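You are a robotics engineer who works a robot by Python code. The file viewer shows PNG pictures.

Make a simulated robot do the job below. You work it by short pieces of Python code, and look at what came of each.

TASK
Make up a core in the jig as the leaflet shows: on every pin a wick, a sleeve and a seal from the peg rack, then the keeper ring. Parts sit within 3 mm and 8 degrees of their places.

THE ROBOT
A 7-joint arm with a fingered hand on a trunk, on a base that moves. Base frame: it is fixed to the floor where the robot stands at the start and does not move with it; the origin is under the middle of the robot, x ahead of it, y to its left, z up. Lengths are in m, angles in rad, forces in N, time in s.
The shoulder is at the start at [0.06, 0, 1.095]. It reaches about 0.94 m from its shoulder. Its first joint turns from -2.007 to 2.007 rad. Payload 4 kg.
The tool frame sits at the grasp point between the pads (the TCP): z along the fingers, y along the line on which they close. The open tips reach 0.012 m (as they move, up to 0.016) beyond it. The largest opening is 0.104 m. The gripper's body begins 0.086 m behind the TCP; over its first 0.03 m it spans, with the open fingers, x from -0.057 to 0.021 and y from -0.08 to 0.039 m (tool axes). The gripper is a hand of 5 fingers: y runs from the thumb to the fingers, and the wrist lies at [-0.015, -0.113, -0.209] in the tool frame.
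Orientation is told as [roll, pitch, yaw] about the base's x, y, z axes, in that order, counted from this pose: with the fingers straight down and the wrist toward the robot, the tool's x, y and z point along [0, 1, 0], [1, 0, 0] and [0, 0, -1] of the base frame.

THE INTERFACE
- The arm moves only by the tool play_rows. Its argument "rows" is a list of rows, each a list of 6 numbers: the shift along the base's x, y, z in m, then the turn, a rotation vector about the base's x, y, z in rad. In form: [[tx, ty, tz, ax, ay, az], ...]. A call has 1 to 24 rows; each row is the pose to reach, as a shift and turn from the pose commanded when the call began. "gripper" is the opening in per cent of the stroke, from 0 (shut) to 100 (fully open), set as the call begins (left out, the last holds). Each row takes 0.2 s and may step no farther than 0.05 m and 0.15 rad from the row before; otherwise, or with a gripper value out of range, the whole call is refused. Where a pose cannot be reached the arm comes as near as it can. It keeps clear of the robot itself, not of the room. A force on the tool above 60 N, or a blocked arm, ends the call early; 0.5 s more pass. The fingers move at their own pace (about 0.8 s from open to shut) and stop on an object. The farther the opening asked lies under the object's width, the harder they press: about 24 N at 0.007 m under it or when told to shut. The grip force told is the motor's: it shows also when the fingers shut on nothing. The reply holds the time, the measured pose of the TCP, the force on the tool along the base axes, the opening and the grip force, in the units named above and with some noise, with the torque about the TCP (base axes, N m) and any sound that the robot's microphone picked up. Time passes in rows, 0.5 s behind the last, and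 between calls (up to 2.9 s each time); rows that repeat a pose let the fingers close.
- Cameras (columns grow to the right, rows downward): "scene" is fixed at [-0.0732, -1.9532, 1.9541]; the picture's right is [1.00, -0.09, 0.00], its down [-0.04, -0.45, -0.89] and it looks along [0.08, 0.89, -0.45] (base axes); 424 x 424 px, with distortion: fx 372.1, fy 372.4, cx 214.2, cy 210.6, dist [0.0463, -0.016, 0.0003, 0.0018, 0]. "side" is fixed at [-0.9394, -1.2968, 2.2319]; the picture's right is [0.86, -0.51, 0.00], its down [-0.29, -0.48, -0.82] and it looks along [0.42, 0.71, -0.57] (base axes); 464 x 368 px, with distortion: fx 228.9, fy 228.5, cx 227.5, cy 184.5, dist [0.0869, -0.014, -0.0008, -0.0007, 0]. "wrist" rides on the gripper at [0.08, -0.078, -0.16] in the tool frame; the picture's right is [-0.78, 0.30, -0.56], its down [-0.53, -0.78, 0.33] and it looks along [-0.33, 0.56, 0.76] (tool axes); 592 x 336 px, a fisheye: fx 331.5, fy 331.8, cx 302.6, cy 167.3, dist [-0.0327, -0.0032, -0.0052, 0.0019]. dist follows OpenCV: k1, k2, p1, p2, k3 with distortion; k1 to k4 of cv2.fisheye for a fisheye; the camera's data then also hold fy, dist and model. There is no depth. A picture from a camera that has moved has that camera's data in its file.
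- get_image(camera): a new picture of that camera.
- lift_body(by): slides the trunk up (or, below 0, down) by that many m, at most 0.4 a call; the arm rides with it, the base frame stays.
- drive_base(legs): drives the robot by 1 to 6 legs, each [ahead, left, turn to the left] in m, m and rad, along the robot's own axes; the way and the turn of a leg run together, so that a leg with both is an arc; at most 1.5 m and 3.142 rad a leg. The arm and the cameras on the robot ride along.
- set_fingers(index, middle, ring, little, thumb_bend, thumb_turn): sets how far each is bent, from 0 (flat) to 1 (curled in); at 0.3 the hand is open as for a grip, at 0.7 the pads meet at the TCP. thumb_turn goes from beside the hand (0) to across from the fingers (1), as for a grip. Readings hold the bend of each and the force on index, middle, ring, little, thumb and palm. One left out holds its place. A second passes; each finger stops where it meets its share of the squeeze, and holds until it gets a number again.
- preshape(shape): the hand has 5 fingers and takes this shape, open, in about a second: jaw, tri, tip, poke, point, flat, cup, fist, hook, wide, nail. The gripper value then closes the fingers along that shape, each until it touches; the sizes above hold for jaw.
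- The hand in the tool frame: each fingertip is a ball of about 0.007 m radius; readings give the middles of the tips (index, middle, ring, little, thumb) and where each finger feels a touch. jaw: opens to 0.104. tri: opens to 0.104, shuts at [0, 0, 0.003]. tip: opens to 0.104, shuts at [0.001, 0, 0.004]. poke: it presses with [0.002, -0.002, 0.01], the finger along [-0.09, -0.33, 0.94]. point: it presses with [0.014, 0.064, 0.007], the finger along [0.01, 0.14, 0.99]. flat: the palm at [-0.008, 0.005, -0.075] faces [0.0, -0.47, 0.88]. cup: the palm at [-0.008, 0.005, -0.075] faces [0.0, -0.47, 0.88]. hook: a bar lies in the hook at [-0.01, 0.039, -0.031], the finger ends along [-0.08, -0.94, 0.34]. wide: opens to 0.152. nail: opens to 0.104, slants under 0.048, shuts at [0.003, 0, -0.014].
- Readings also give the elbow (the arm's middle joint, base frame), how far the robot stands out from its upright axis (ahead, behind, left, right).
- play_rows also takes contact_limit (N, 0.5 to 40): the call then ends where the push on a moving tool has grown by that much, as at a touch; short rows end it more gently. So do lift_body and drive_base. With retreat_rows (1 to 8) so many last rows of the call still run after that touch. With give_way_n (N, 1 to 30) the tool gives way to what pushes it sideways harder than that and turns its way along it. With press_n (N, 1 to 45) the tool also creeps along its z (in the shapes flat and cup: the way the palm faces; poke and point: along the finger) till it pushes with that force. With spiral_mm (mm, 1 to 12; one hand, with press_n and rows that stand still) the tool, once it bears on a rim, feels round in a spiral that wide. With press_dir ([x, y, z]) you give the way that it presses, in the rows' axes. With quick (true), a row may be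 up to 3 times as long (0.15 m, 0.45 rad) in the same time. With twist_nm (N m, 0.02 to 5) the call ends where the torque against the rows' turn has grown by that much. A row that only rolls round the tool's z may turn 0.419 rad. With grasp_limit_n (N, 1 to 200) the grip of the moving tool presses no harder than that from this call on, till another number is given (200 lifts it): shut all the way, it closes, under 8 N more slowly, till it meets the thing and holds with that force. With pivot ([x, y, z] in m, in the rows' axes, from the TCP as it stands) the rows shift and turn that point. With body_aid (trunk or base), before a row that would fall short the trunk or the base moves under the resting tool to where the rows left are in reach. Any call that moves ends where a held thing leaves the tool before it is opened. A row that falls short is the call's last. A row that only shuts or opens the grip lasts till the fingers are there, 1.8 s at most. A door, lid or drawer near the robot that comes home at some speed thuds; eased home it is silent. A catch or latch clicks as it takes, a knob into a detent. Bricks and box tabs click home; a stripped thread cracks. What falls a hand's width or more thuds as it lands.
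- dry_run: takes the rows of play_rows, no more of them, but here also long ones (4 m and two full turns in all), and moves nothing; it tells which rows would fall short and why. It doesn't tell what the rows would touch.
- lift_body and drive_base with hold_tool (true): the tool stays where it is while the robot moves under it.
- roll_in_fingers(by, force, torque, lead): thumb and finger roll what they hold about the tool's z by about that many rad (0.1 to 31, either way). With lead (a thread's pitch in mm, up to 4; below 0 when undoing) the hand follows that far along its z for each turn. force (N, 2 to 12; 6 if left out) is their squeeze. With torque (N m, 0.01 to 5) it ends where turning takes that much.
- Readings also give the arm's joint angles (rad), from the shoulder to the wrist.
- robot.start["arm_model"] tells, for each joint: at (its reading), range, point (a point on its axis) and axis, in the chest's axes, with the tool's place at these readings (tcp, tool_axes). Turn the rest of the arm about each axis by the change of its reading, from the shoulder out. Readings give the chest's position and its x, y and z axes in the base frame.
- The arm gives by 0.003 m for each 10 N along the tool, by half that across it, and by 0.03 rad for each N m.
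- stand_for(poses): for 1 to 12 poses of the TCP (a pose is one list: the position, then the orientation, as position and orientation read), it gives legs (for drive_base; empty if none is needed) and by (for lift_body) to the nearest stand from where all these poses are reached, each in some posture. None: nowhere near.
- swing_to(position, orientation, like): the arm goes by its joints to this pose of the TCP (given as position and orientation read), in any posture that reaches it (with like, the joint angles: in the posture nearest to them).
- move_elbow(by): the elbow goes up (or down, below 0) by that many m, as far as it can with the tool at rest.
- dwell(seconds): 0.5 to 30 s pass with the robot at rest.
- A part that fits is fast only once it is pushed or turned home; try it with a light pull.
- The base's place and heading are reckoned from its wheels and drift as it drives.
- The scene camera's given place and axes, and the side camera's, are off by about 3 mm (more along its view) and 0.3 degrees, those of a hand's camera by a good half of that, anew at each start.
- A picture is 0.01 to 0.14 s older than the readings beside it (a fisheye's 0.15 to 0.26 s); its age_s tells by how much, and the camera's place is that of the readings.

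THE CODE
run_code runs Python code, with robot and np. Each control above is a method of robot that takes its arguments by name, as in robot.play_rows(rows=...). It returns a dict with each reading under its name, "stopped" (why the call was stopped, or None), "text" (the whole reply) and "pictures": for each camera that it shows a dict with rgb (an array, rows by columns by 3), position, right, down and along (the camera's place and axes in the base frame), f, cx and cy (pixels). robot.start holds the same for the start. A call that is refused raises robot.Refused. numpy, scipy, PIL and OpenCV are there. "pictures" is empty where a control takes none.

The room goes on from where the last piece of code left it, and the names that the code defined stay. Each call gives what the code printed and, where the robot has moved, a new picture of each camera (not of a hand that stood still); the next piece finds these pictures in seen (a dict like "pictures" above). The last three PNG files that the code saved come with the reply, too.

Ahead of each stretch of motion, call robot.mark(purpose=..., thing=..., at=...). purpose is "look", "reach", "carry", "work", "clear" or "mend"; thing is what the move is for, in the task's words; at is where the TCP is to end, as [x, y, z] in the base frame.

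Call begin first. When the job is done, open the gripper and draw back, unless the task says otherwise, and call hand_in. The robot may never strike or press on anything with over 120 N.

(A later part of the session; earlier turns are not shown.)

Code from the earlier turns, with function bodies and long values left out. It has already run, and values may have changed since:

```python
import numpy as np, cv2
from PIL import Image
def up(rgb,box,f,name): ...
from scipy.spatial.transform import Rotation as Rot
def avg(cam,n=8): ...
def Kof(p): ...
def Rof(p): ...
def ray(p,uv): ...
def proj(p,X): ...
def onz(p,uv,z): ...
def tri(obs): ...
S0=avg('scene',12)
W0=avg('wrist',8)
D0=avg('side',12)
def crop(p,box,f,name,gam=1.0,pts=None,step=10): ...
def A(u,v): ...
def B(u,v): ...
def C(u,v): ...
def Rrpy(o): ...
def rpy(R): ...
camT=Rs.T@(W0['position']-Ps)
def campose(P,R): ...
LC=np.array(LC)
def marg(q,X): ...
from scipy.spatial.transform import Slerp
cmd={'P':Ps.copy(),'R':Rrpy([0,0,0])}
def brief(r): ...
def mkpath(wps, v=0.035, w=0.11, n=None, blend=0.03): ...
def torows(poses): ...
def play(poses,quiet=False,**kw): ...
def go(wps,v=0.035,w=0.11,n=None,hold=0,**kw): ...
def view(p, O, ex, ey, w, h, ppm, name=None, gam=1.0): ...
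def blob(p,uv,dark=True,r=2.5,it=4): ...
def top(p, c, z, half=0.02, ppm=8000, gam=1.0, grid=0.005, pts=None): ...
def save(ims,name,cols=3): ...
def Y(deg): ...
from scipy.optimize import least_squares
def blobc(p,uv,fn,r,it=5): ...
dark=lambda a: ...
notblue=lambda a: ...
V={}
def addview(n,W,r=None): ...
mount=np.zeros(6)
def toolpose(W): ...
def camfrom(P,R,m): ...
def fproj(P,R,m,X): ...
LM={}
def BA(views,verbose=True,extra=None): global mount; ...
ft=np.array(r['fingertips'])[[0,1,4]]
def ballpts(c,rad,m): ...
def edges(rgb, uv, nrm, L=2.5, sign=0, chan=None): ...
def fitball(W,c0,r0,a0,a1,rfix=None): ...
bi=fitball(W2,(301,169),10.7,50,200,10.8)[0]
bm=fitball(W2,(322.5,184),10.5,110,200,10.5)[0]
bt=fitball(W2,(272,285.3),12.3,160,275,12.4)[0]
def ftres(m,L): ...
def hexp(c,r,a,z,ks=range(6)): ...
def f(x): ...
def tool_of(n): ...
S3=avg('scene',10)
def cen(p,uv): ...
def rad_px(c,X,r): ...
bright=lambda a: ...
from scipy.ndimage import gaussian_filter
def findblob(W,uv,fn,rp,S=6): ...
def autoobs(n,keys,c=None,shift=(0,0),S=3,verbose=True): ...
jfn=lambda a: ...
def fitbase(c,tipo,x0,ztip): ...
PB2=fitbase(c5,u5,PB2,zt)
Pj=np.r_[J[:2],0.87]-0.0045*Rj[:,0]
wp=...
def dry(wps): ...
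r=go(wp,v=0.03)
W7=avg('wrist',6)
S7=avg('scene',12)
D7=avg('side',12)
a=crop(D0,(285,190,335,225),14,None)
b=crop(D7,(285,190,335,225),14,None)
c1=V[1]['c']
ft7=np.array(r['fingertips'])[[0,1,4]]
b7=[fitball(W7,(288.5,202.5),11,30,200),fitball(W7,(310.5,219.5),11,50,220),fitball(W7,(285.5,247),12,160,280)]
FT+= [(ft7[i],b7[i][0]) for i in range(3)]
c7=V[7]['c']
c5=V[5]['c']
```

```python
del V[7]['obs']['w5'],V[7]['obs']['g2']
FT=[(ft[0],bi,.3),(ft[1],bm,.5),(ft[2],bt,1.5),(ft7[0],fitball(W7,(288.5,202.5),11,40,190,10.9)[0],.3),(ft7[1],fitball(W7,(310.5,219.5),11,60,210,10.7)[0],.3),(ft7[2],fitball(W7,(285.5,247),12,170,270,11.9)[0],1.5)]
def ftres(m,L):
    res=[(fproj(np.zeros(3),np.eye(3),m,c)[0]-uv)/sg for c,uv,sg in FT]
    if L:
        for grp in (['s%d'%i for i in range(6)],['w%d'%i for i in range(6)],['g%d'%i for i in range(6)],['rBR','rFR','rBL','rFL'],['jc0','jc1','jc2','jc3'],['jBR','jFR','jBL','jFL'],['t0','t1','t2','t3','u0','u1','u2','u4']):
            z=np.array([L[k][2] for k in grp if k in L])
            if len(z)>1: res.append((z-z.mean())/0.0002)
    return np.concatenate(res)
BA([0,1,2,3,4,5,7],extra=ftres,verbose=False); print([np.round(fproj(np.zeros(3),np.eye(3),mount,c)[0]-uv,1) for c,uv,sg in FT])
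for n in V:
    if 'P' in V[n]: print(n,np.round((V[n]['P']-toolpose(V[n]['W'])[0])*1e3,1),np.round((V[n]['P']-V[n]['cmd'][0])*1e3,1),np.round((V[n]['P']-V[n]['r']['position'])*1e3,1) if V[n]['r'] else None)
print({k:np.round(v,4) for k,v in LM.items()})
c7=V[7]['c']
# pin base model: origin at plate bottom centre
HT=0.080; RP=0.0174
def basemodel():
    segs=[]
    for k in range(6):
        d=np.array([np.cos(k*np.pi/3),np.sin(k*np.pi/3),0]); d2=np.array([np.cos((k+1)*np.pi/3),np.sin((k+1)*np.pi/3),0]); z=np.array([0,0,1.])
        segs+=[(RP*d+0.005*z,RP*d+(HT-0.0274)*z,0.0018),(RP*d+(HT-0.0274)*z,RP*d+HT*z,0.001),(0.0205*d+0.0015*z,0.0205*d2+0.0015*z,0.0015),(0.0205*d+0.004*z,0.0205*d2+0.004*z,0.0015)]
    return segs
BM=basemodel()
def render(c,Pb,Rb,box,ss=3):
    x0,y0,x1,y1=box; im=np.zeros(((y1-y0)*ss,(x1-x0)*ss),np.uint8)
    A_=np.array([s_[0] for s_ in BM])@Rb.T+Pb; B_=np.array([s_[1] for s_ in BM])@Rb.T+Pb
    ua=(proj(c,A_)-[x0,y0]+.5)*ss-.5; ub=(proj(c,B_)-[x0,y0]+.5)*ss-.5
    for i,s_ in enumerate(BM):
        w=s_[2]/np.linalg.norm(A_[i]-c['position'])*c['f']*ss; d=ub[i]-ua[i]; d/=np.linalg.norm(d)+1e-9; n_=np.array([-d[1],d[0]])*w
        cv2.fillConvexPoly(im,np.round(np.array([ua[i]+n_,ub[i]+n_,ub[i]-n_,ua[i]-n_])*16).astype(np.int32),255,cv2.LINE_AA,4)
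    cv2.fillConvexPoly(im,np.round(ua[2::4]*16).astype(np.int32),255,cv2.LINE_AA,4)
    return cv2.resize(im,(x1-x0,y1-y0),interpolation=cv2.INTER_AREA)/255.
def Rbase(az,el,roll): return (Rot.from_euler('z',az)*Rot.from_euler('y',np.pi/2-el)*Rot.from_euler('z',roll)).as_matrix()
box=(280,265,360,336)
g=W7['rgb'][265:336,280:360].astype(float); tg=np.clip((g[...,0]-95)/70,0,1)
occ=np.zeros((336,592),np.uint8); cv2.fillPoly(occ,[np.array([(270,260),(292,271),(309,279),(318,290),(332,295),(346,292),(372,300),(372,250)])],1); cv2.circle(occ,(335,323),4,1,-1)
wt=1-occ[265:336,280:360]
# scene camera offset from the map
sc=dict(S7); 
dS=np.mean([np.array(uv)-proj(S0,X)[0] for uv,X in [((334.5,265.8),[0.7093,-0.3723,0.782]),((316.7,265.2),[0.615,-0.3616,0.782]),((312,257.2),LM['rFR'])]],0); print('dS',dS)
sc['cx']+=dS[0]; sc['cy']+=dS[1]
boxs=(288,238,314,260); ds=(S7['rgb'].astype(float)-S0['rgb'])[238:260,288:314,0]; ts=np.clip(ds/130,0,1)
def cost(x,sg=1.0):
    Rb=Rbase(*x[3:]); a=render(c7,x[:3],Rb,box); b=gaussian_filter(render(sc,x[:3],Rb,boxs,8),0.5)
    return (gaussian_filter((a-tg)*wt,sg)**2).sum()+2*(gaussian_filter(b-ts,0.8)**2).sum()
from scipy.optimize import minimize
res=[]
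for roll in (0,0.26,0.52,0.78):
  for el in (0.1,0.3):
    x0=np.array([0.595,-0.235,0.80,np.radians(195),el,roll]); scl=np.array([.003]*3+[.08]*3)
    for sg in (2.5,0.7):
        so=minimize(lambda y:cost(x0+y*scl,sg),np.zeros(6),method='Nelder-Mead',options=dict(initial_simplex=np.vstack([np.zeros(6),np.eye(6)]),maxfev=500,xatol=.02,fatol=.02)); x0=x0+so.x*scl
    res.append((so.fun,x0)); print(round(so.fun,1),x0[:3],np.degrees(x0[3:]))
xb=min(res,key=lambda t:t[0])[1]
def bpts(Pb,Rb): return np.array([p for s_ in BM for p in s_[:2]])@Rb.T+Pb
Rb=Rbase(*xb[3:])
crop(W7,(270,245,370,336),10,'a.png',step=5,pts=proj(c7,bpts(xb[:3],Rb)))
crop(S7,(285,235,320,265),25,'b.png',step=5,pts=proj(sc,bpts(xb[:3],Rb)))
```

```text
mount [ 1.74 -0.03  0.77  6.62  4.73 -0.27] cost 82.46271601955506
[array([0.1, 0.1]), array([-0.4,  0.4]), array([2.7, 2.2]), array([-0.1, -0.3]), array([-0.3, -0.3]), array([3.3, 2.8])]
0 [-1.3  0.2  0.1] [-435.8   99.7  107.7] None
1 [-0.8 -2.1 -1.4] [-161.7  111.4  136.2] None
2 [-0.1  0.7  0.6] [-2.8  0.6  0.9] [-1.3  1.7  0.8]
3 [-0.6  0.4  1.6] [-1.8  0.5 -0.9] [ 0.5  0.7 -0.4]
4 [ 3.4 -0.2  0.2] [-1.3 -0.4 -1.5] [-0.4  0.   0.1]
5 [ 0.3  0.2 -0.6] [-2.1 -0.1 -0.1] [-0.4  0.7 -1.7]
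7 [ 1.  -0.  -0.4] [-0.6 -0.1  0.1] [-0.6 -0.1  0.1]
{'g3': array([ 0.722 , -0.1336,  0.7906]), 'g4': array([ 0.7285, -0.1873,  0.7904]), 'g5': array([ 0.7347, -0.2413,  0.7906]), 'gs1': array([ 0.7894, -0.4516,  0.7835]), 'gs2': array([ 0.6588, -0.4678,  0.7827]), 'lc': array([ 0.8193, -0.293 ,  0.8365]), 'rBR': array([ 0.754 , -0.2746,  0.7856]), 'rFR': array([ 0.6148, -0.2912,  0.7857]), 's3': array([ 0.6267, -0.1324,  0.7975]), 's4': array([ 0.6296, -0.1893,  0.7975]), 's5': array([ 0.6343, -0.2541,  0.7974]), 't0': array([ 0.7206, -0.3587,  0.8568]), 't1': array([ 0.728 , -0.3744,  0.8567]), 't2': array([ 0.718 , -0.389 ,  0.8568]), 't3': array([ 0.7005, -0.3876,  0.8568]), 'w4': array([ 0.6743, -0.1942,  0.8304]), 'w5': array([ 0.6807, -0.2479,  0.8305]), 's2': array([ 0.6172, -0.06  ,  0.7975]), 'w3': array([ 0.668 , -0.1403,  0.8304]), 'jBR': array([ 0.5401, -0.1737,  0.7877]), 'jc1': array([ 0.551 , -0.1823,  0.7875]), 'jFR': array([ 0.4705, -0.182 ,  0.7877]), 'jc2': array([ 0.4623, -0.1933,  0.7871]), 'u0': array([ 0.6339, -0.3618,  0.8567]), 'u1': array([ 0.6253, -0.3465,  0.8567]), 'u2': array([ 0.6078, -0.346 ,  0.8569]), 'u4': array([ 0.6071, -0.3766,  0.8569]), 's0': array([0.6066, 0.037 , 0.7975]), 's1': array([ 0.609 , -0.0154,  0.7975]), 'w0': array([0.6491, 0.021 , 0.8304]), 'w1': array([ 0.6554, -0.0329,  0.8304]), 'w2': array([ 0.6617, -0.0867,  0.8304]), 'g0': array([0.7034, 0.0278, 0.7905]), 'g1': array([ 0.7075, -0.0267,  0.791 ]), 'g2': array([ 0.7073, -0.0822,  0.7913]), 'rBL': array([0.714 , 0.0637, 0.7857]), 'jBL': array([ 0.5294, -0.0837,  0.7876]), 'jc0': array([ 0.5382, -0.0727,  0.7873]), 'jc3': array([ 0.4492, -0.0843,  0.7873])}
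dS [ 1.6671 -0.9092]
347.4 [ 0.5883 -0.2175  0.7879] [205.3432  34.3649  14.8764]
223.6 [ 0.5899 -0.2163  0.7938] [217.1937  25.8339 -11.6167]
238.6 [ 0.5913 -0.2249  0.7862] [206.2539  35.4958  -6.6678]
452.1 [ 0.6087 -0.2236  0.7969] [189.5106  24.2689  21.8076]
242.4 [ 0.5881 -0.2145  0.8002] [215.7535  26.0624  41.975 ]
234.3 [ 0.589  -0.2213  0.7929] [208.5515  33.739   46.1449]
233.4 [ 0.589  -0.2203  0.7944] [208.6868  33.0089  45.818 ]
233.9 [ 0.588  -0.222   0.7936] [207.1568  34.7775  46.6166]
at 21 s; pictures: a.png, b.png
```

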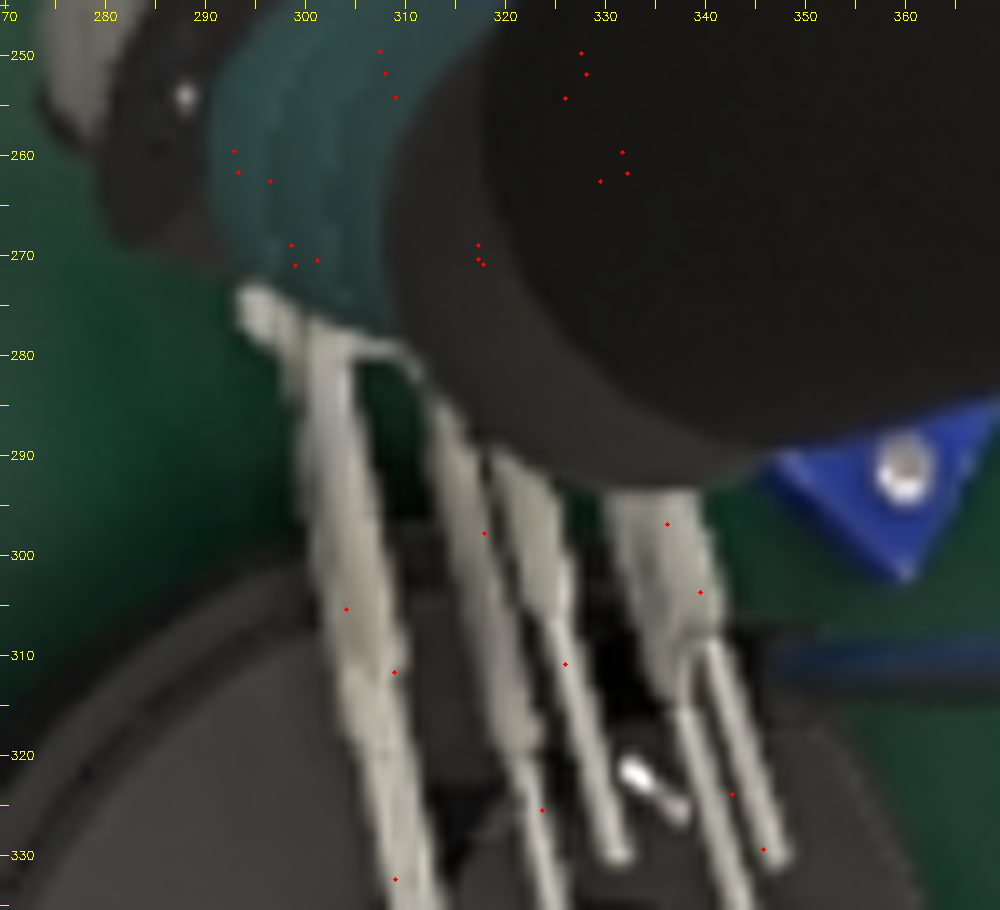

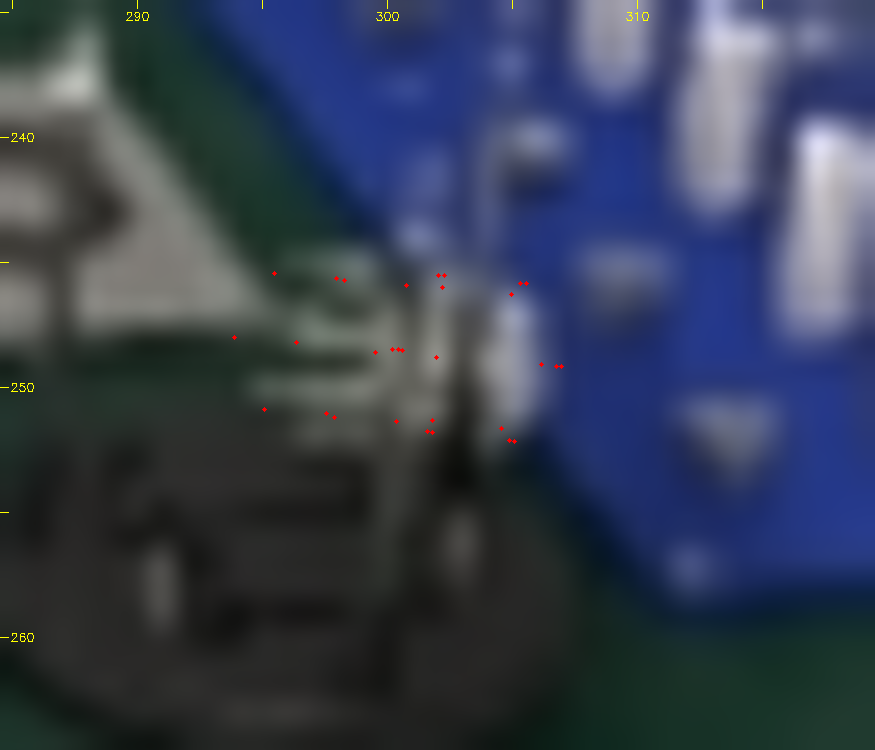

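```python
sh=np.array([(306.8,311.5),(324.3,305.5),(340.3,307.5),(336.5,314),(321.5,319.5),(305.5,319)])
def pinpt(k,h): return np.array([RP*np.cos(k*np.pi/3),RP*np.sin(k*np.pi/3),h])
for sgn in (1,-1):
  best=None
  for roll in np.radians(np.arange(0,360,30)):
    def f(x):
        Rb=Rbase(*x[3:]); S_=np.array([pinpt(sgn*k,HT-0.0274) for k in range(6)])@Rb.T+x[:3]; T_=np.array([pinpt(sgn*k,HT) for k in (1,2)])@Rb.T+x[:3]
        low=(np.array([s_[0] for s_ in BM[2::4]])@Rb.T+x[:3])[:,2].min()-0.0015
        pl=np.array([pinpt(sgn*k,0.008) for k in (0,4)])@Rb.T+x[:3]
        return np.r_[((proj(c7,S_)-sh)*[1,.4]).ravel(),(proj(c7,T_)-[(331.5,330),(347.3,330)]).ravel(),(low-0.7775)*400]
    so=least_squares(f,np.r_[xb[:5],roll],x_scale=[.003]*3+[.08]*3)
    if best is None or so.cost<best.cost: best=so
  print(sgn,best.cost,best.x[:3],np.degrees(best.x[3:]),np.round(best.fun,1))
  if sgn==1 or best.cost<bc: bc=best.cost; xb=best.x.copy()
Rb=Rbase(*xb[3:])
m=render(c7,xb[:3],Rb,(270,245,370,336)); 
im=crop(W7,(270,245,370,336),10,None,step=5,pts=proj(c7,bpts(xb[:3],Rb)))
mm=cv2.resize(m,None,fx=10,fy=10,interpolation=cv2.INTER_CUBIC)>0.5
cs,_=cv2.findContours(mm.astype(np.uint8),cv2.RETR_LIST,cv2.CHAIN_APPROX_NONE); cv2.drawContours(im,cs,-1,(255,0,255),1); Image.fromarray(im).save('a.png')
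crop(S7,(285,235,320,265),25,'b.png',step=5,pts=proj(sc,bpts(xb[:3],Rb)))
print('tips',np.array([pinpt(k,HT) for k in range(6)])@Rb.T+xb[:3]); print('roots',np.array([pinpt(k,0.005) for k in range(6)])@Rb.T+xb[:3])
c4=V[4]['c'];c5=V[5]['c'];c0=V[0]['c']
print('post1 top',tri([(c4,(143.3,122.5)),(V[1]['c'],(256.7,299.5))]),'foot',tri([(c4,(123.5,199)),(c5,(160.5,117))]))
print('post3 top',tri([(c4,(183,327)),(c5,(175.5,173.7))]),'post2 foot',onz(c5,(21,161),0.795))
Image.fromarray(np.hstack([top(c4,[0.525,-0.29],0.795,0.09,4000,gam=0.6,grid=0.01),top(c5,[0.525,-0.29],0.795,0.09,4000,gam=0.6,grid=0.01)])).save('c.png')
```

```text
1 11.217569029318907 [ 0.5763 -0.2121  0.8017] [245.8552  -1.4999 345.8173] [ 2.6  0.9  0.2  0.8 -2.4 -0.5  0.3 -0.9 -0.9 -0.4  1.3  0.1  0.5  0.3 -1.8 -0.3  1.1]
-1 2.3652635861128726 [ 0.5822 -0.2216  0.7928] [216.5258  30.5863 270.307 ] [-0.1 -0.4 -0.1 -1.  -0.7 -1.   0.8 -0.1 -0.6  0.4  0.3 -0.   0.2  0.   0.3  0.8 -0.3]
tips [[ 0.5165 -0.2486  0.8334]
 [ 0.5156 -0.2602  0.8205]
 [ 0.526  -0.2742  0.8206]
 [ 0.5373 -0.2765  0.8336]
 [ 0.5382 -0.2649  0.8465]
 [ 0.5278 -0.251   0.8464]]
roots [[ 0.5684 -0.2102  0.7952]
 [ 0.5675 -0.2218  0.7823]
 [ 0.5778 -0.2357  0.7824]
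 [ 0.5892 -0.2381  0.7954]
 [ 0.5901 -0.2265  0.8083]
 [ 0.5797 -0.2125  0.8083]]
post1 top (array([ 0.5665, -0.2709,  0.9274]), [array([-0.6,  0.9]), array([-0.1, -0.5])]) foot (array([ 0.5658, -0.2719,  0.7984]), [array([-0.7,  0.2]), array([0.9, 0.1])])
post3 top (array([ 0.525 , -0.3459,  0.9285]), [array([-0.7,  0.2]), array([1.5, 0.2])]) post2 foot [[ 0.4681 -0.2811  0.795 ]]
at 21 s; pictures: a.png, b.png, c.png
```

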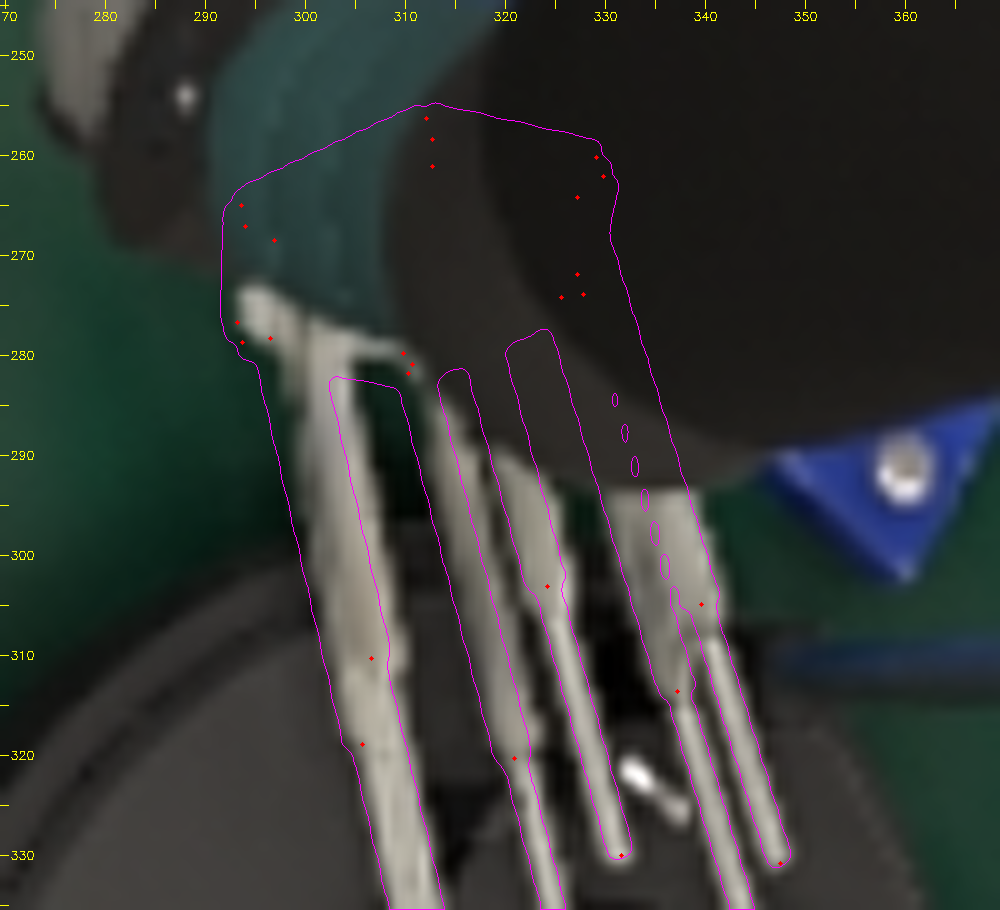

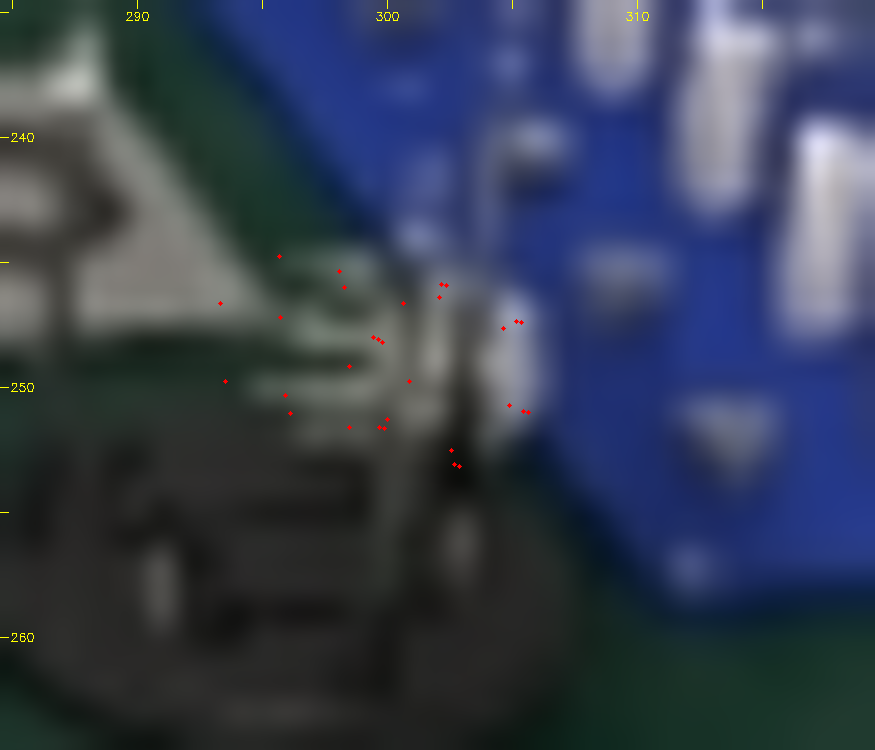

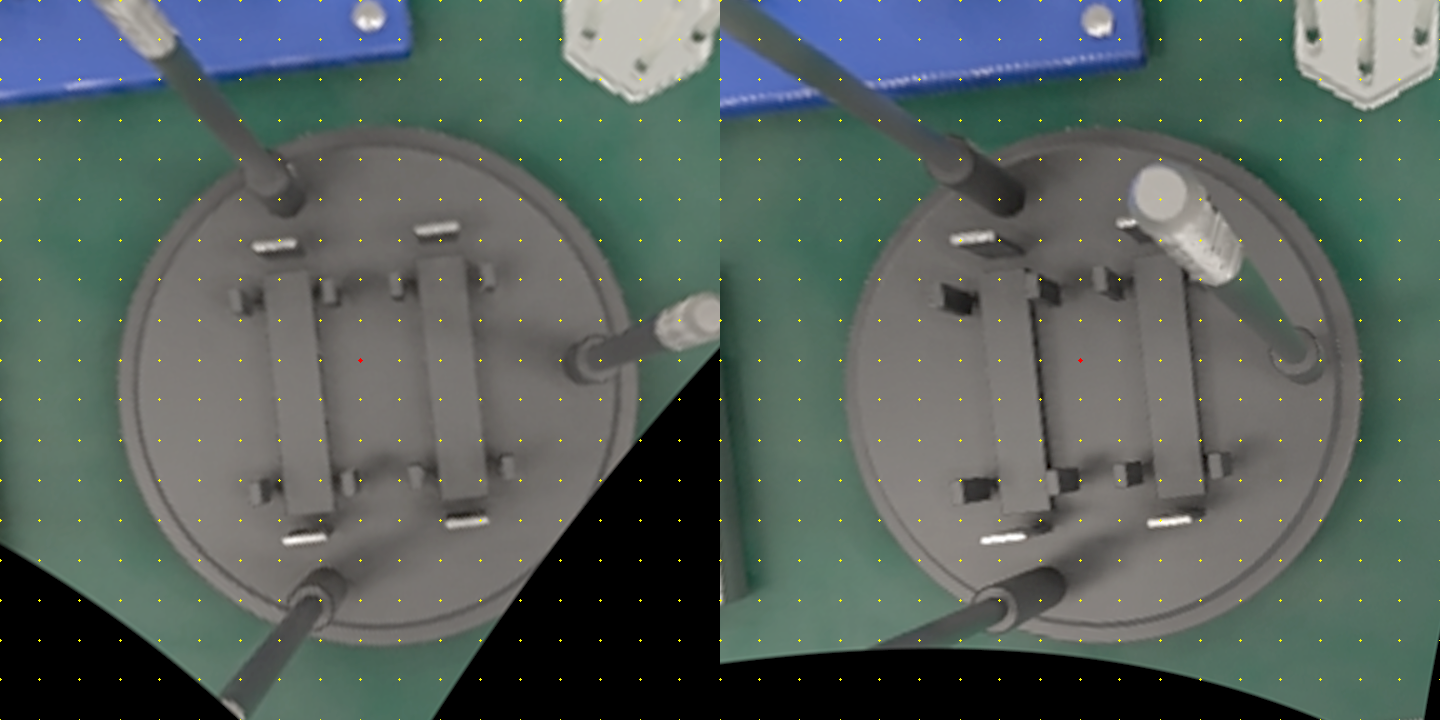

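```python
ct=camfrom(np.zeros(3),np.eye(3),mount)
def onx(uv,x):
    d=ray(ct,uv); t=(x-ct['position'][0])/d[:,0]; return ct['position']+d*t[:,None]
print('open61: tip',onx([(301.3,169)],0.009),'DIP',onx([(308.3,148)],0.016),'PIP',onx([(332.5,129)],0.018),'MCP',onx([(393,122)],0.012))
print('thumb tip',onx([(272,285)],0),'IP',onx([(277.3,291.5)],0.009),'MP',onx([(326,281)],0.003),'CMC',onx([(402,226)],0.012))
print('open11: tip',onx([(289,202)],0.009),'DIP',onx([(295.5,177.5)],0.016),'PIP',onx([(322.5,149.5)],0.018),'MCP',onx([(393,122)],0.012))
print('thumb tip',onx([(285,246.5)],0),'IP',onx([(288,254)],0.009),'MP',onx([(332,263)],0.003))
crop(W7,(255,90,592,336),4.5,'a.png',gam=0.55)
crop(W0,(240,90,592,336),4.3,'b.png',gam=0.55)
crop(S3,(305,210,360,270),16,'c.png',gam=0.6)
```

```text
open61: tip [[0.009  0.0384 0.0047]] DIP [[ 0.016   0.044  -0.0099]] PIP [[ 0.018   0.0433 -0.0366]] MCP [[ 0.012   0.0282 -0.0792]]
thumb tip [[ 0.     -0.0376  0.0056]] IP [[ 0.009  -0.0458 -0.0207]] MP [[ 0.003  -0.0392 -0.0479]] CMC [[ 0.012  -0.0277 -0.0937]]
open11: tip [[0.009  0.0128 0.0042]] DIP [[ 0.016  0.022 -0.008]] PIP [[ 0.018   0.0298 -0.0333]] MCP [[ 0.012   0.0282 -0.0792]]
thumb tip [[ 0.     -0.0126  0.007 ]] IP [[ 0.009  -0.0252 -0.0179]] MP [[ 0.003  -0.0308 -0.0483]]
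at 21 s; pictures: a.png, b.png, c.png
```

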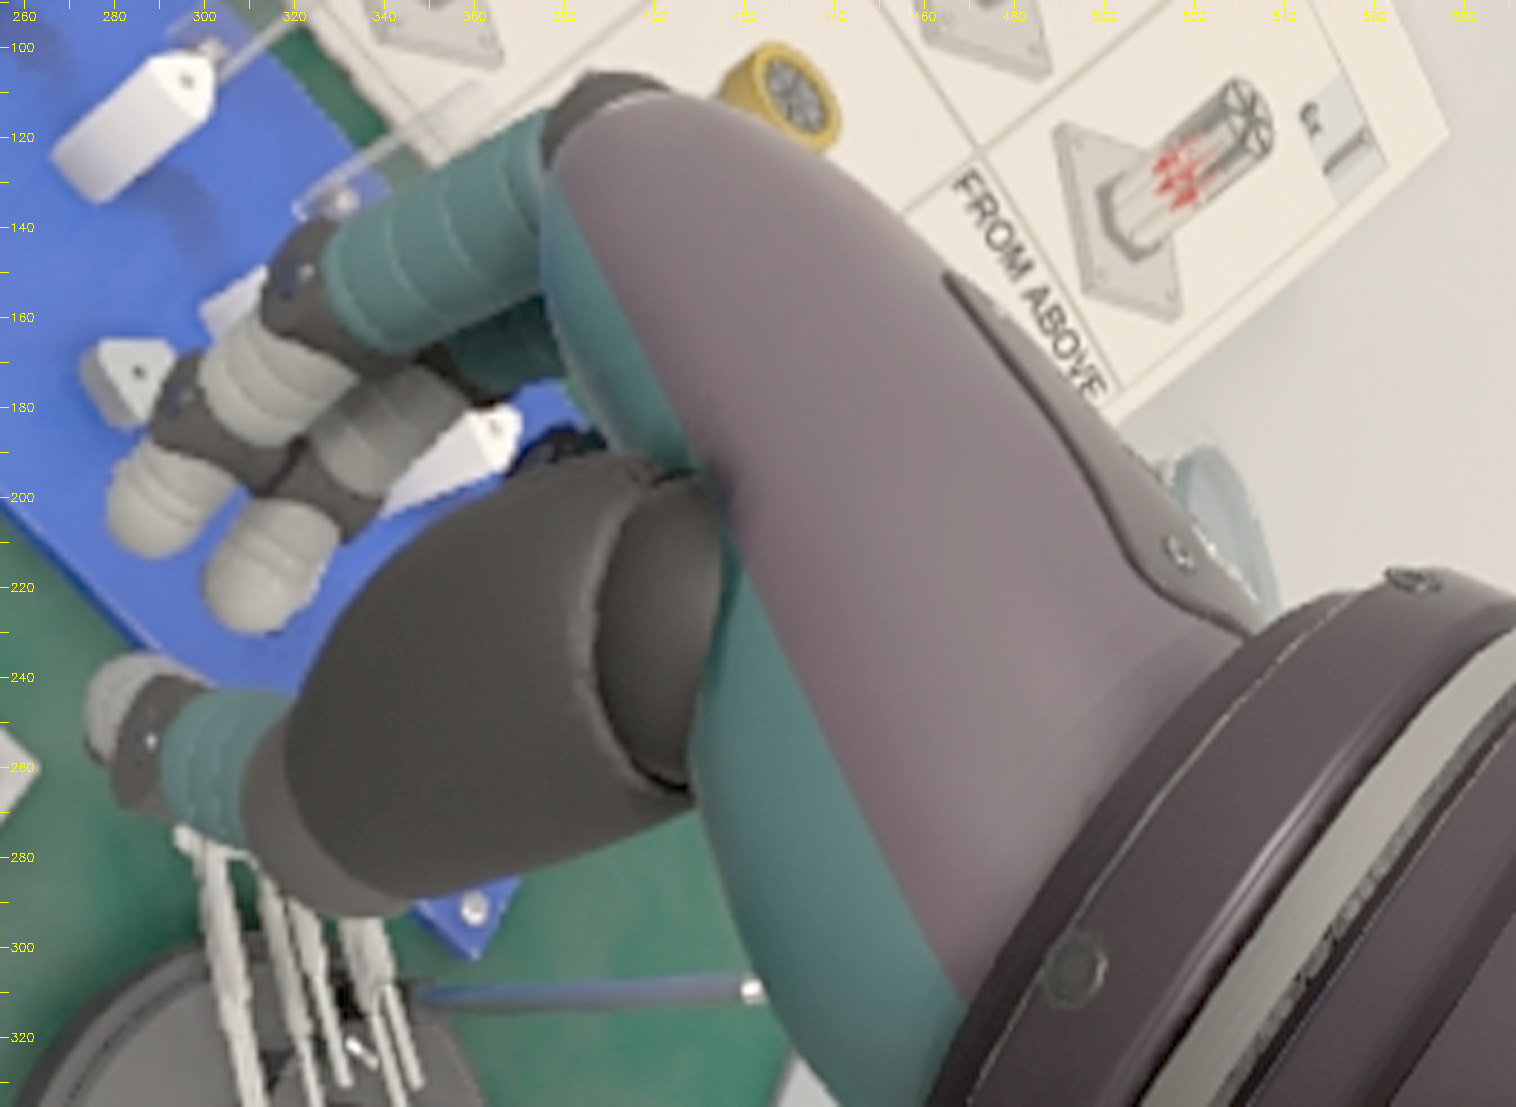

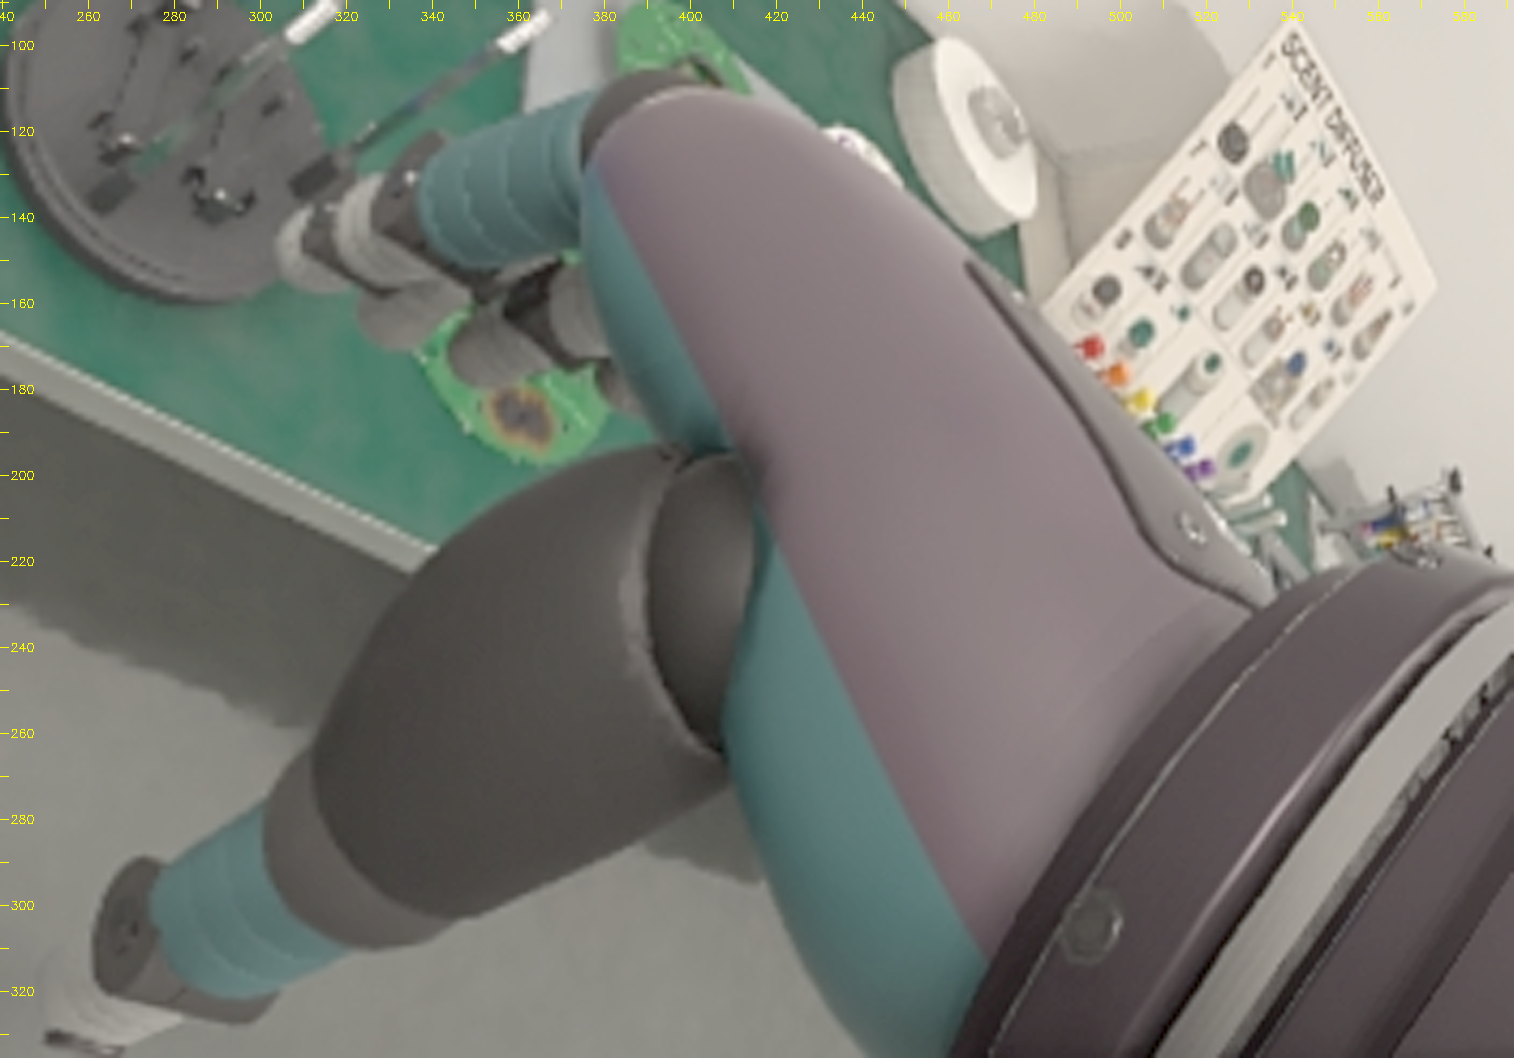

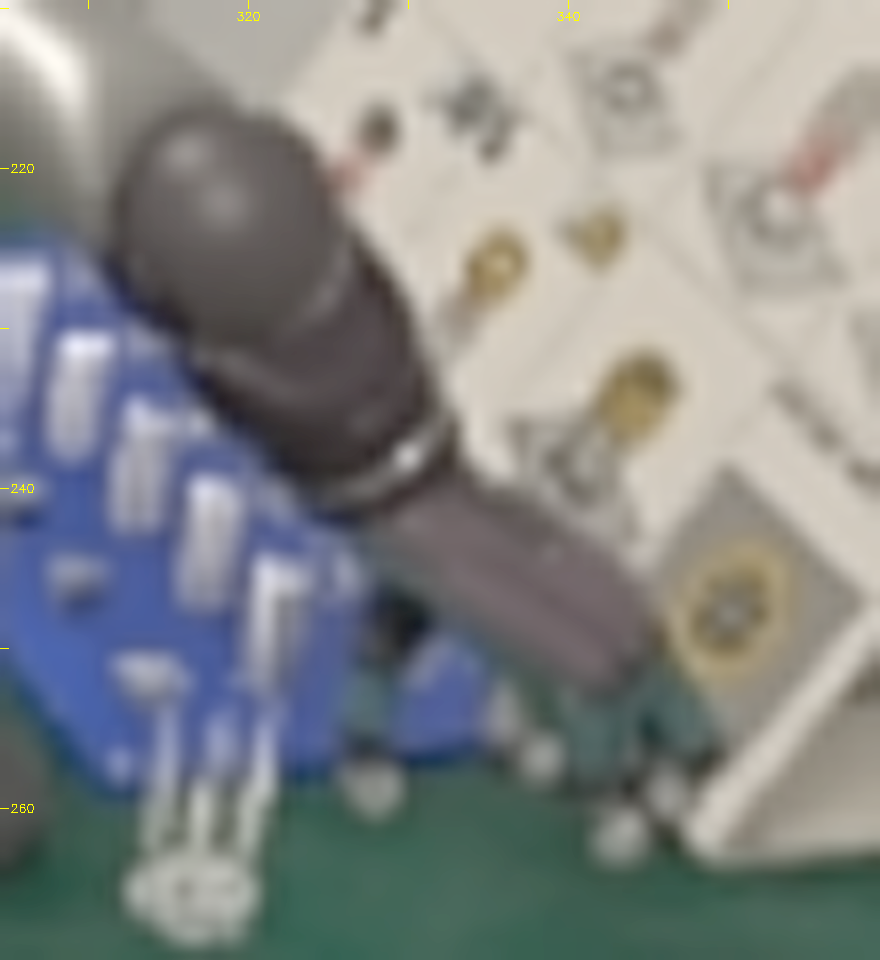

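```python
def handcaps(h,shape='tip'):
    # h: |y| of the tip balls; capsules in the tool frame
    t=(h-0.0128)/(0.0384-0.0128); L=lambda a,b:np.array(a)*(1-t)+np.array(b)*t
    caps=[]
    xs=[(0.002,0.012)] if shape=='tip' else [(0.009,0.012),(-0.0086,-0.008)]
    for xt,xm in xs:
        tip=np.array([xt,h,0.004]);dip=L([xt,0.022,-0.008],[xt,0.044,-0.01]);pip=L([(xt+xm)/2,0.030,-0.033],[(xt+xm)/2,0.0433,-0.0366]);mcp=np.array([xm,0.028,-0.079])
        caps+=[(tip,dip,0.0072,'f1'),(dip,pip,0.0085,'f2'),(pip,mcp,0.0105,'f3')]
    for x in ([-0.008] if shape=='tip' else [])+[-0.027,-0.046]:
        caps+=[([x,0.028,-0.079],[x,0.022,-0.037],0.0105,'curl'),([x,0.022,-0.037],[x,-0.002,-0.04],0.009,'curl')]
    tip=np.array([0,-h,0.003]);ip=L([0.001,-0.025,-0.018],[0.001,-0.046,-0.021]);mp=L([0.003,-0.031,-0.048],[0.003,-0.039,-0.048]);cmc=np.array([0.005,-0.028,-0.094])
    caps+=[(tip,ip,0.008,'t1'),(ip,mp,0.0105,'t2'),(mp,cmc,0.017,'t3')]
    for x in(0.005,-0.018,-0.041): caps.append(([x,0.022,-0.085],[x*0.7-0.004,-0.05,-0.12],0.018,'palm'))
    caps+=[([-0.015,-0.060,-0.138],[-0.015,-0.113,-0.209],0.046,'wrist'),([0.08,-0.078,-0.16],[0.04,-0.085,-0.17],0.028,'cam')]
    pts=[];rs=[];nm=[]
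    for a_,b_,r_,n_ in caps:
        for u in np.linspace(0,1,6): pts.append(np.array(a_)*(1-u)+np.array(b_)*u); rs.append(r_); nm.append(n_)
    return np.array(pts),np.array(rs),nm
ZT=0.777
CYL={'post1':((0.566,-0.2714),0.0033,0.929),'post1b':((0.566,-0.2714),0.0055,0.818),'post2':((0.469,-0.2825),0.004,0.929),'post3':((0.525,-0.346),0.004,0.929),'fix':((0.519,-0.2955),0.065,0.795),'fixin':((0.519,-0.2955),0.045,0.809),'table':((0.7,-0.1),1.0,ZT),'jig':((0.5,-0.133),0.072,0.7915)}
for i in range(6):
    CYL['w%d'%i]=(LM['w%d'%i][:2],0.010,0.831); CYL['s%d'%i]=(LM['s%d'%i][:2],0.012,0.798); CYL['g%d'%i]=(LM['w%d'%i][:2]+[0.054,0.0066],0.013,0.846)
def clear(X,rs,nm,skip=()):
    out=[]
    for k,(c,R_,zt_) in CYL.items():
        if k in skip: continue
        dr=np.hypot(X[:,0]-c[0],X[:,1]-c[1])-R_; dz=X[:,2]-zt_
        d=np.where((dr>0)&(dz>0),np.hypot(dr,dz),np.maximum(dr,dz))-rs; i=d.argmin(); out.append((round(d[i]*1e3,1),k,nm[i]))
    nl=np.cross(LC[1]-LC[0],LC[3]-LC[0]); nl/=np.linalg.norm(nl); nl*=-np.sign(nl[0])
    d=(X-LM['lc'])@nl-rs; d[(X[:,1]<-0.4)|(X[:,1]>0.15)]=1; i=d.argmin(); out.append((round(d[i]*1e3,1),'leaflet',nm[i]))
    return [(float(a_),b_,c_) for a_,b_,c_ in sorted(out)]
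def hclear(P,R,h,shape='tip',skip=()):
    p,rs,nm=handcaps(h,shape); return clear(p@R.T+P,rs,nm,skip)
def nestgrasp(Pb,Rb,beta,H,xi=0.0014):
    a_=Rb[:,2]; n_=Rb@np.array([np.cos(np.pi/6),np.sin(np.pi/6),0]); x_=Rb@np.array([np.cos(2*np.pi/3),np.sin(2*np.pi/3),0])
    z=-np.cos(beta)*a_+np.sin(beta)*x_; R=np.c_[np.cross(n_,z),n_,z]
    return Pb+H*a_+xi*x_-0.0035*z-0.001*R[:,0],R
xb[:3]=[0.5835,-0.2215,0.7932]; Rb=Rbase(*xb[3:])
for beta in (45,55,65):
  for H in (0.035,0.04,0.045):
    P,R=nestgrasp(xb[:3],Rb,np.radians(beta),H); print(beta,H,P,np.round(np.degrees(rpy(R))),R[:,0]@Rb[:,2],hclear(P,R,0.023)[:3],hclear(P-0.03*R[:,2],R,0.023)[:1])
P,R=nestgrasp(xb[:3],Rb,np.radians(55),0.042)
print('wrist',P+R@[-0.015,-0.113,-0.209],'cam',P+R@camT)
def Rfin(yaw,beta): return Y(yaw)@Rot.from_euler('y',np.radians(beta)).as_matrix()
print(Rfin(187,55)[:,0],Rfin(187,55)[:,2],Rfin(187,-55)[:,0])
dry([([0.53,-0.18,0.93],Y(60)),(P-0.06*R[:,2],R),(P,R)])
```

```text
45 0.035 [ 0.5582 -0.2392  0.8132] [-11.  26. 143.] 0.7071067811865476 [(-2.6, 'post1', 't3'), (-0.1, 'fix', 'f1'), (8.6, 'post1b', 't1')] [(6.1, 'post1', 't2')]
45 0.04 [ 0.5547 -0.2417  0.8158] [-11.  26. 143.] 0.7071067811865476 [(-3.2, 'post1', 't3'), (0.0, 'fix', 'f1'), (5.7, 'post1b', 't1')] [(5.2, 'post1', 't2')]
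45 0.045 [ 0.5512 -0.2443  0.8183] [-11.  26. 143.] 0.7071067811865476 [(-3.5, 'post1', 't2'), (2.3, 'fix', 'f1'), (4.0, 'post1b', 't1')] [(5.4, 'post1', 't2')]
55 0.035 [ 0.5586 -0.2387  0.8131] [ -1.  26. 143.] 0.8191520442889918 [(-0.0, 'fix', 'f1'), (3.7, 'post1', 't3'), (8.7, 'post1b', 't1')] [(12.5, 'post1', 't2')]
55 0.04 [ 0.5551 -0.2412  0.8157] [ -1.  26. 143.] 0.8191520442889918 [(0.2, 'fix', 'f1'), (1.7, 'post1', 't3'), (5.7, 'post1b', 't1')] [(10.4, 'post1', 't2')]
55 0.045 [ 0.5517 -0.2438  0.8182] [ -1.  26. 143.] 0.8191520442889918 [(-0.0, 'post1', 't2'), (2.4, 'fix', 'f1'), (3.9, 'post1b', 't1')] [(8.9, 'post1', 't2')]
65 0.035 [ 0.559  -0.2383  0.8129] [  9.  26. 143.] 0.9063077870366499 [(0.0, 'fix', 'f1'), (8.7, 'post1b', 't1'), (10.8, 'post1', 't1')] [(19.9, 'post1', 't2')]
65 0.04 [ 0.5555 -0.2408  0.8155] [  9.  26. 143.] 0.9063077870366499 [(0.3, 'fix', 'f1'), (5.7, 'post1b', 't1'), (7.0, 'post1', 't1')] [(17.1, 'post1', 't2')]
65 0.045 [ 0.5521 -0.2434  0.818 ] [  9.  26. 143.] 0.9063077870366499 [(2.6, 'fix', 'f1'), (3.5, 'post1', 't1'), (3.9, 'post1b', 't1')] [(14.6, 'post1', 't2')]
wrist [ 0.5702 -0.2386  1.0542] cam [ 0.5066 -0.3068  0.994 ]
[ 0.0699 -0.5693  0.8192] [ 0.0998 -0.813  -0.5736] [ 0.0699 -0.5693 -0.8192]
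every row is in reach
at 21 s; pictures: scene, wrist, side
```

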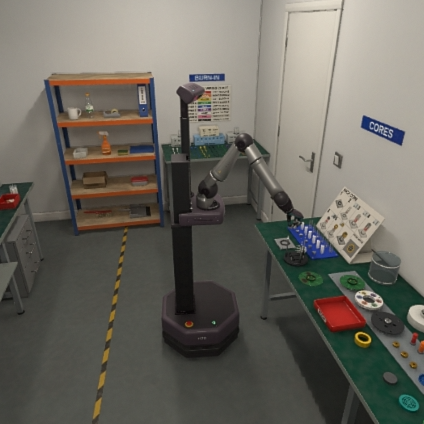

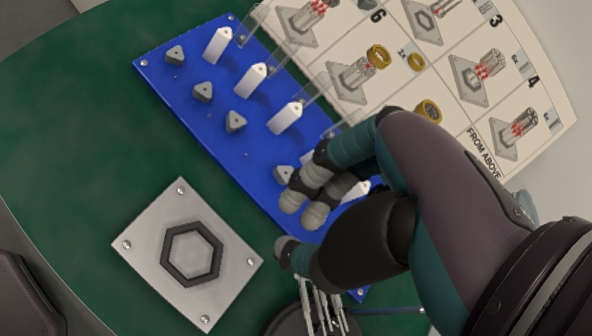

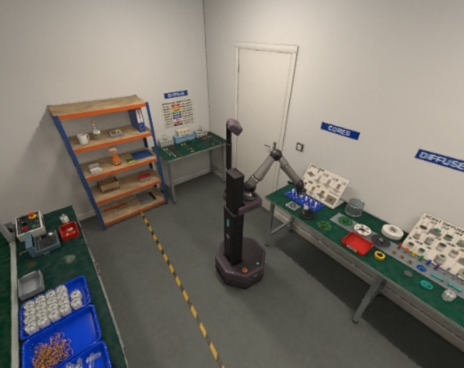

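```python
CYL['fix']=((0.519,-0.2955),0.061,0.795); CYL['fix0']=((0.519,-0.2955),0.065,0.790)
BETA=np.radians(64); HG=0.042
Pn,Rn=nestgrasp(xb[:3],Rb,BETA,HG)
pre=Pn-0.045*Rn[:,2]
def pathclear(wps,h,shape='tip',skip=(),**kw):
    ps=mkpath(wps,v=0.006,w=0.04); cl=[hclear(P,R,h,shape,skip)[0]+(i,len(ps)) for i,(P,R) in enumerate(ps)]
    return min(cl)
Rmid=Slerp([0,1],Rot.from_matrix([cmd['R'],Rn]))([0.55,0.9]).as_matrix()
wp=[([0.535,-0.155,0.915],Rmid[0]),([0.542,-0.19,0.89],Rmid[1]),(pre,Rn)]
print(pre,pathclear(wp,0.027),pathclear(wp,0.058)); print(hclear(Pn,Rn,0.026)[:4])
Rf=Rfin(187,64)
dry(wp+[(Pn,Rn),(Pn+[-0.01,0.02,0.04],Rn),([0.52,-0.16,0.89],Rfin(175,55)),([0.5,-0.133,0.86],Rf),([0.5,-0.133,0.83],Rf)])
print(hclear(np.array([0.5,-0.133,0.787+HG]),Rf,0.018)[:4])
```

```text
[ 0.5426 -0.225   0.8566] (19.5, 'post1', 't2', 56, 57) (11.7, 'post1', 't2', 56, 57)
[(1.7, 'fix', 'f1'), (4.8, 'fix0', 'f1'), (4.8, 'post1', 't2'), (4.9, 'post1b', 't1')]
every row is in reach
[(1.9, 'jig', 'curl'), (16.4, 'table', 'curl'), (49.7, 's0', 'wrist'), (50.1, 's1', 'wrist')]
at 21 s; pictures: scene, wrist, side
```

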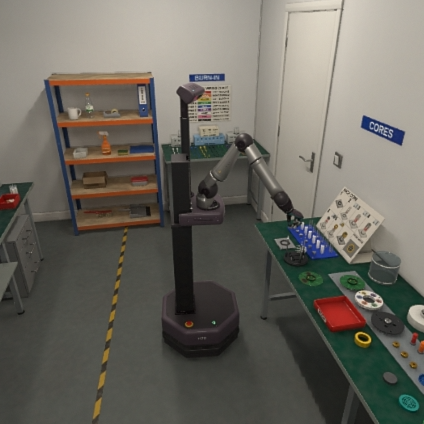

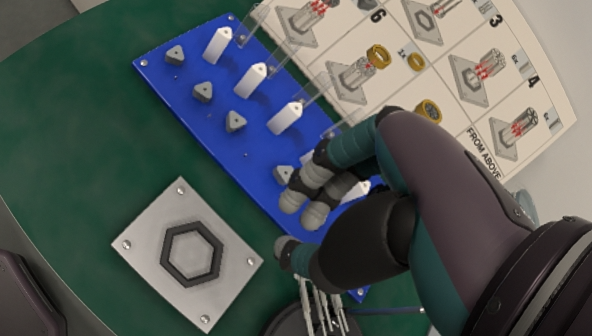

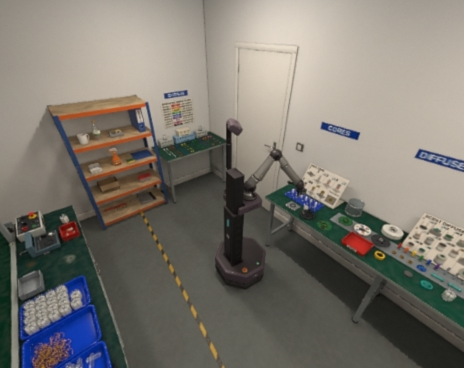

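```python
robot.mark(purpose='mend',thing='pin base',at=[float(x) for x in Pn])
r=robot.preshape(shape='tip'); print(r['fingertips'],r['bend'],r['opening'])
r=go(wp,v=0.025,w=0.125,gripper=37,grasp_limit_n=200)
print(r['fingertips'],r['joint angles'])
W8=avg('wrist',6); addview(8,W8,r)
c8=camfrom(*toolpose(W8),mount)
crop(W8,(0,0,592,336),2.6,'a.png',pts=np.vstack([proj(c8,list(LM.values())),proj(c8,bpts(xb[:3],Rb))]),step=20)
crop(W8,(180,150,340,310),7,'b.png',pts=proj(c8,bpts(xb[:3],Rb)),step=5)
```

```text
[[0.0015, 0.0542, 0.0037], [-0.0089, -0.0057, -0.0439], [-0.0257, -0.0064, -0.0549], [-0.0356, -0.0093, -0.0617], [0.0004, -0.0581, 0.0018]] [0.33, 0.92, 0.95, 0.96, 0.35, 0.98] 0.0935
{'stopped': None, 'time_s': 26.6, 'position': [0.5426, -0.2267, 0.8588], 'orientation': [0.155, 0.446, 2.509], 'ft_force': [0.6, 1.0, 0.3], 'torque': [0.0, 0.02, -0.01], 'opening': 0.0374, 'finger_force': 0.0, 'finger forces': [0.1, 0.1, 0.1, 0.0, 0.1, 0.0]}
   joints allow a turn about the tool's z of [6.283, -3.142]
[[-0.0004, 0.0256, 0.0039], [-0.0085, -0.003, -0.0468], [-0.0257, -0.0064, -0.0549], [-0.0358, -0.0082, -0.0618], [-0.0001, -0.0269, 0.0031]] [-0.049, 1.056, -0.723, 1.302, -2.574, -1.236, 0.002]
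at 27 s; pictures: scene, wrist, side, a.png, b.png
```

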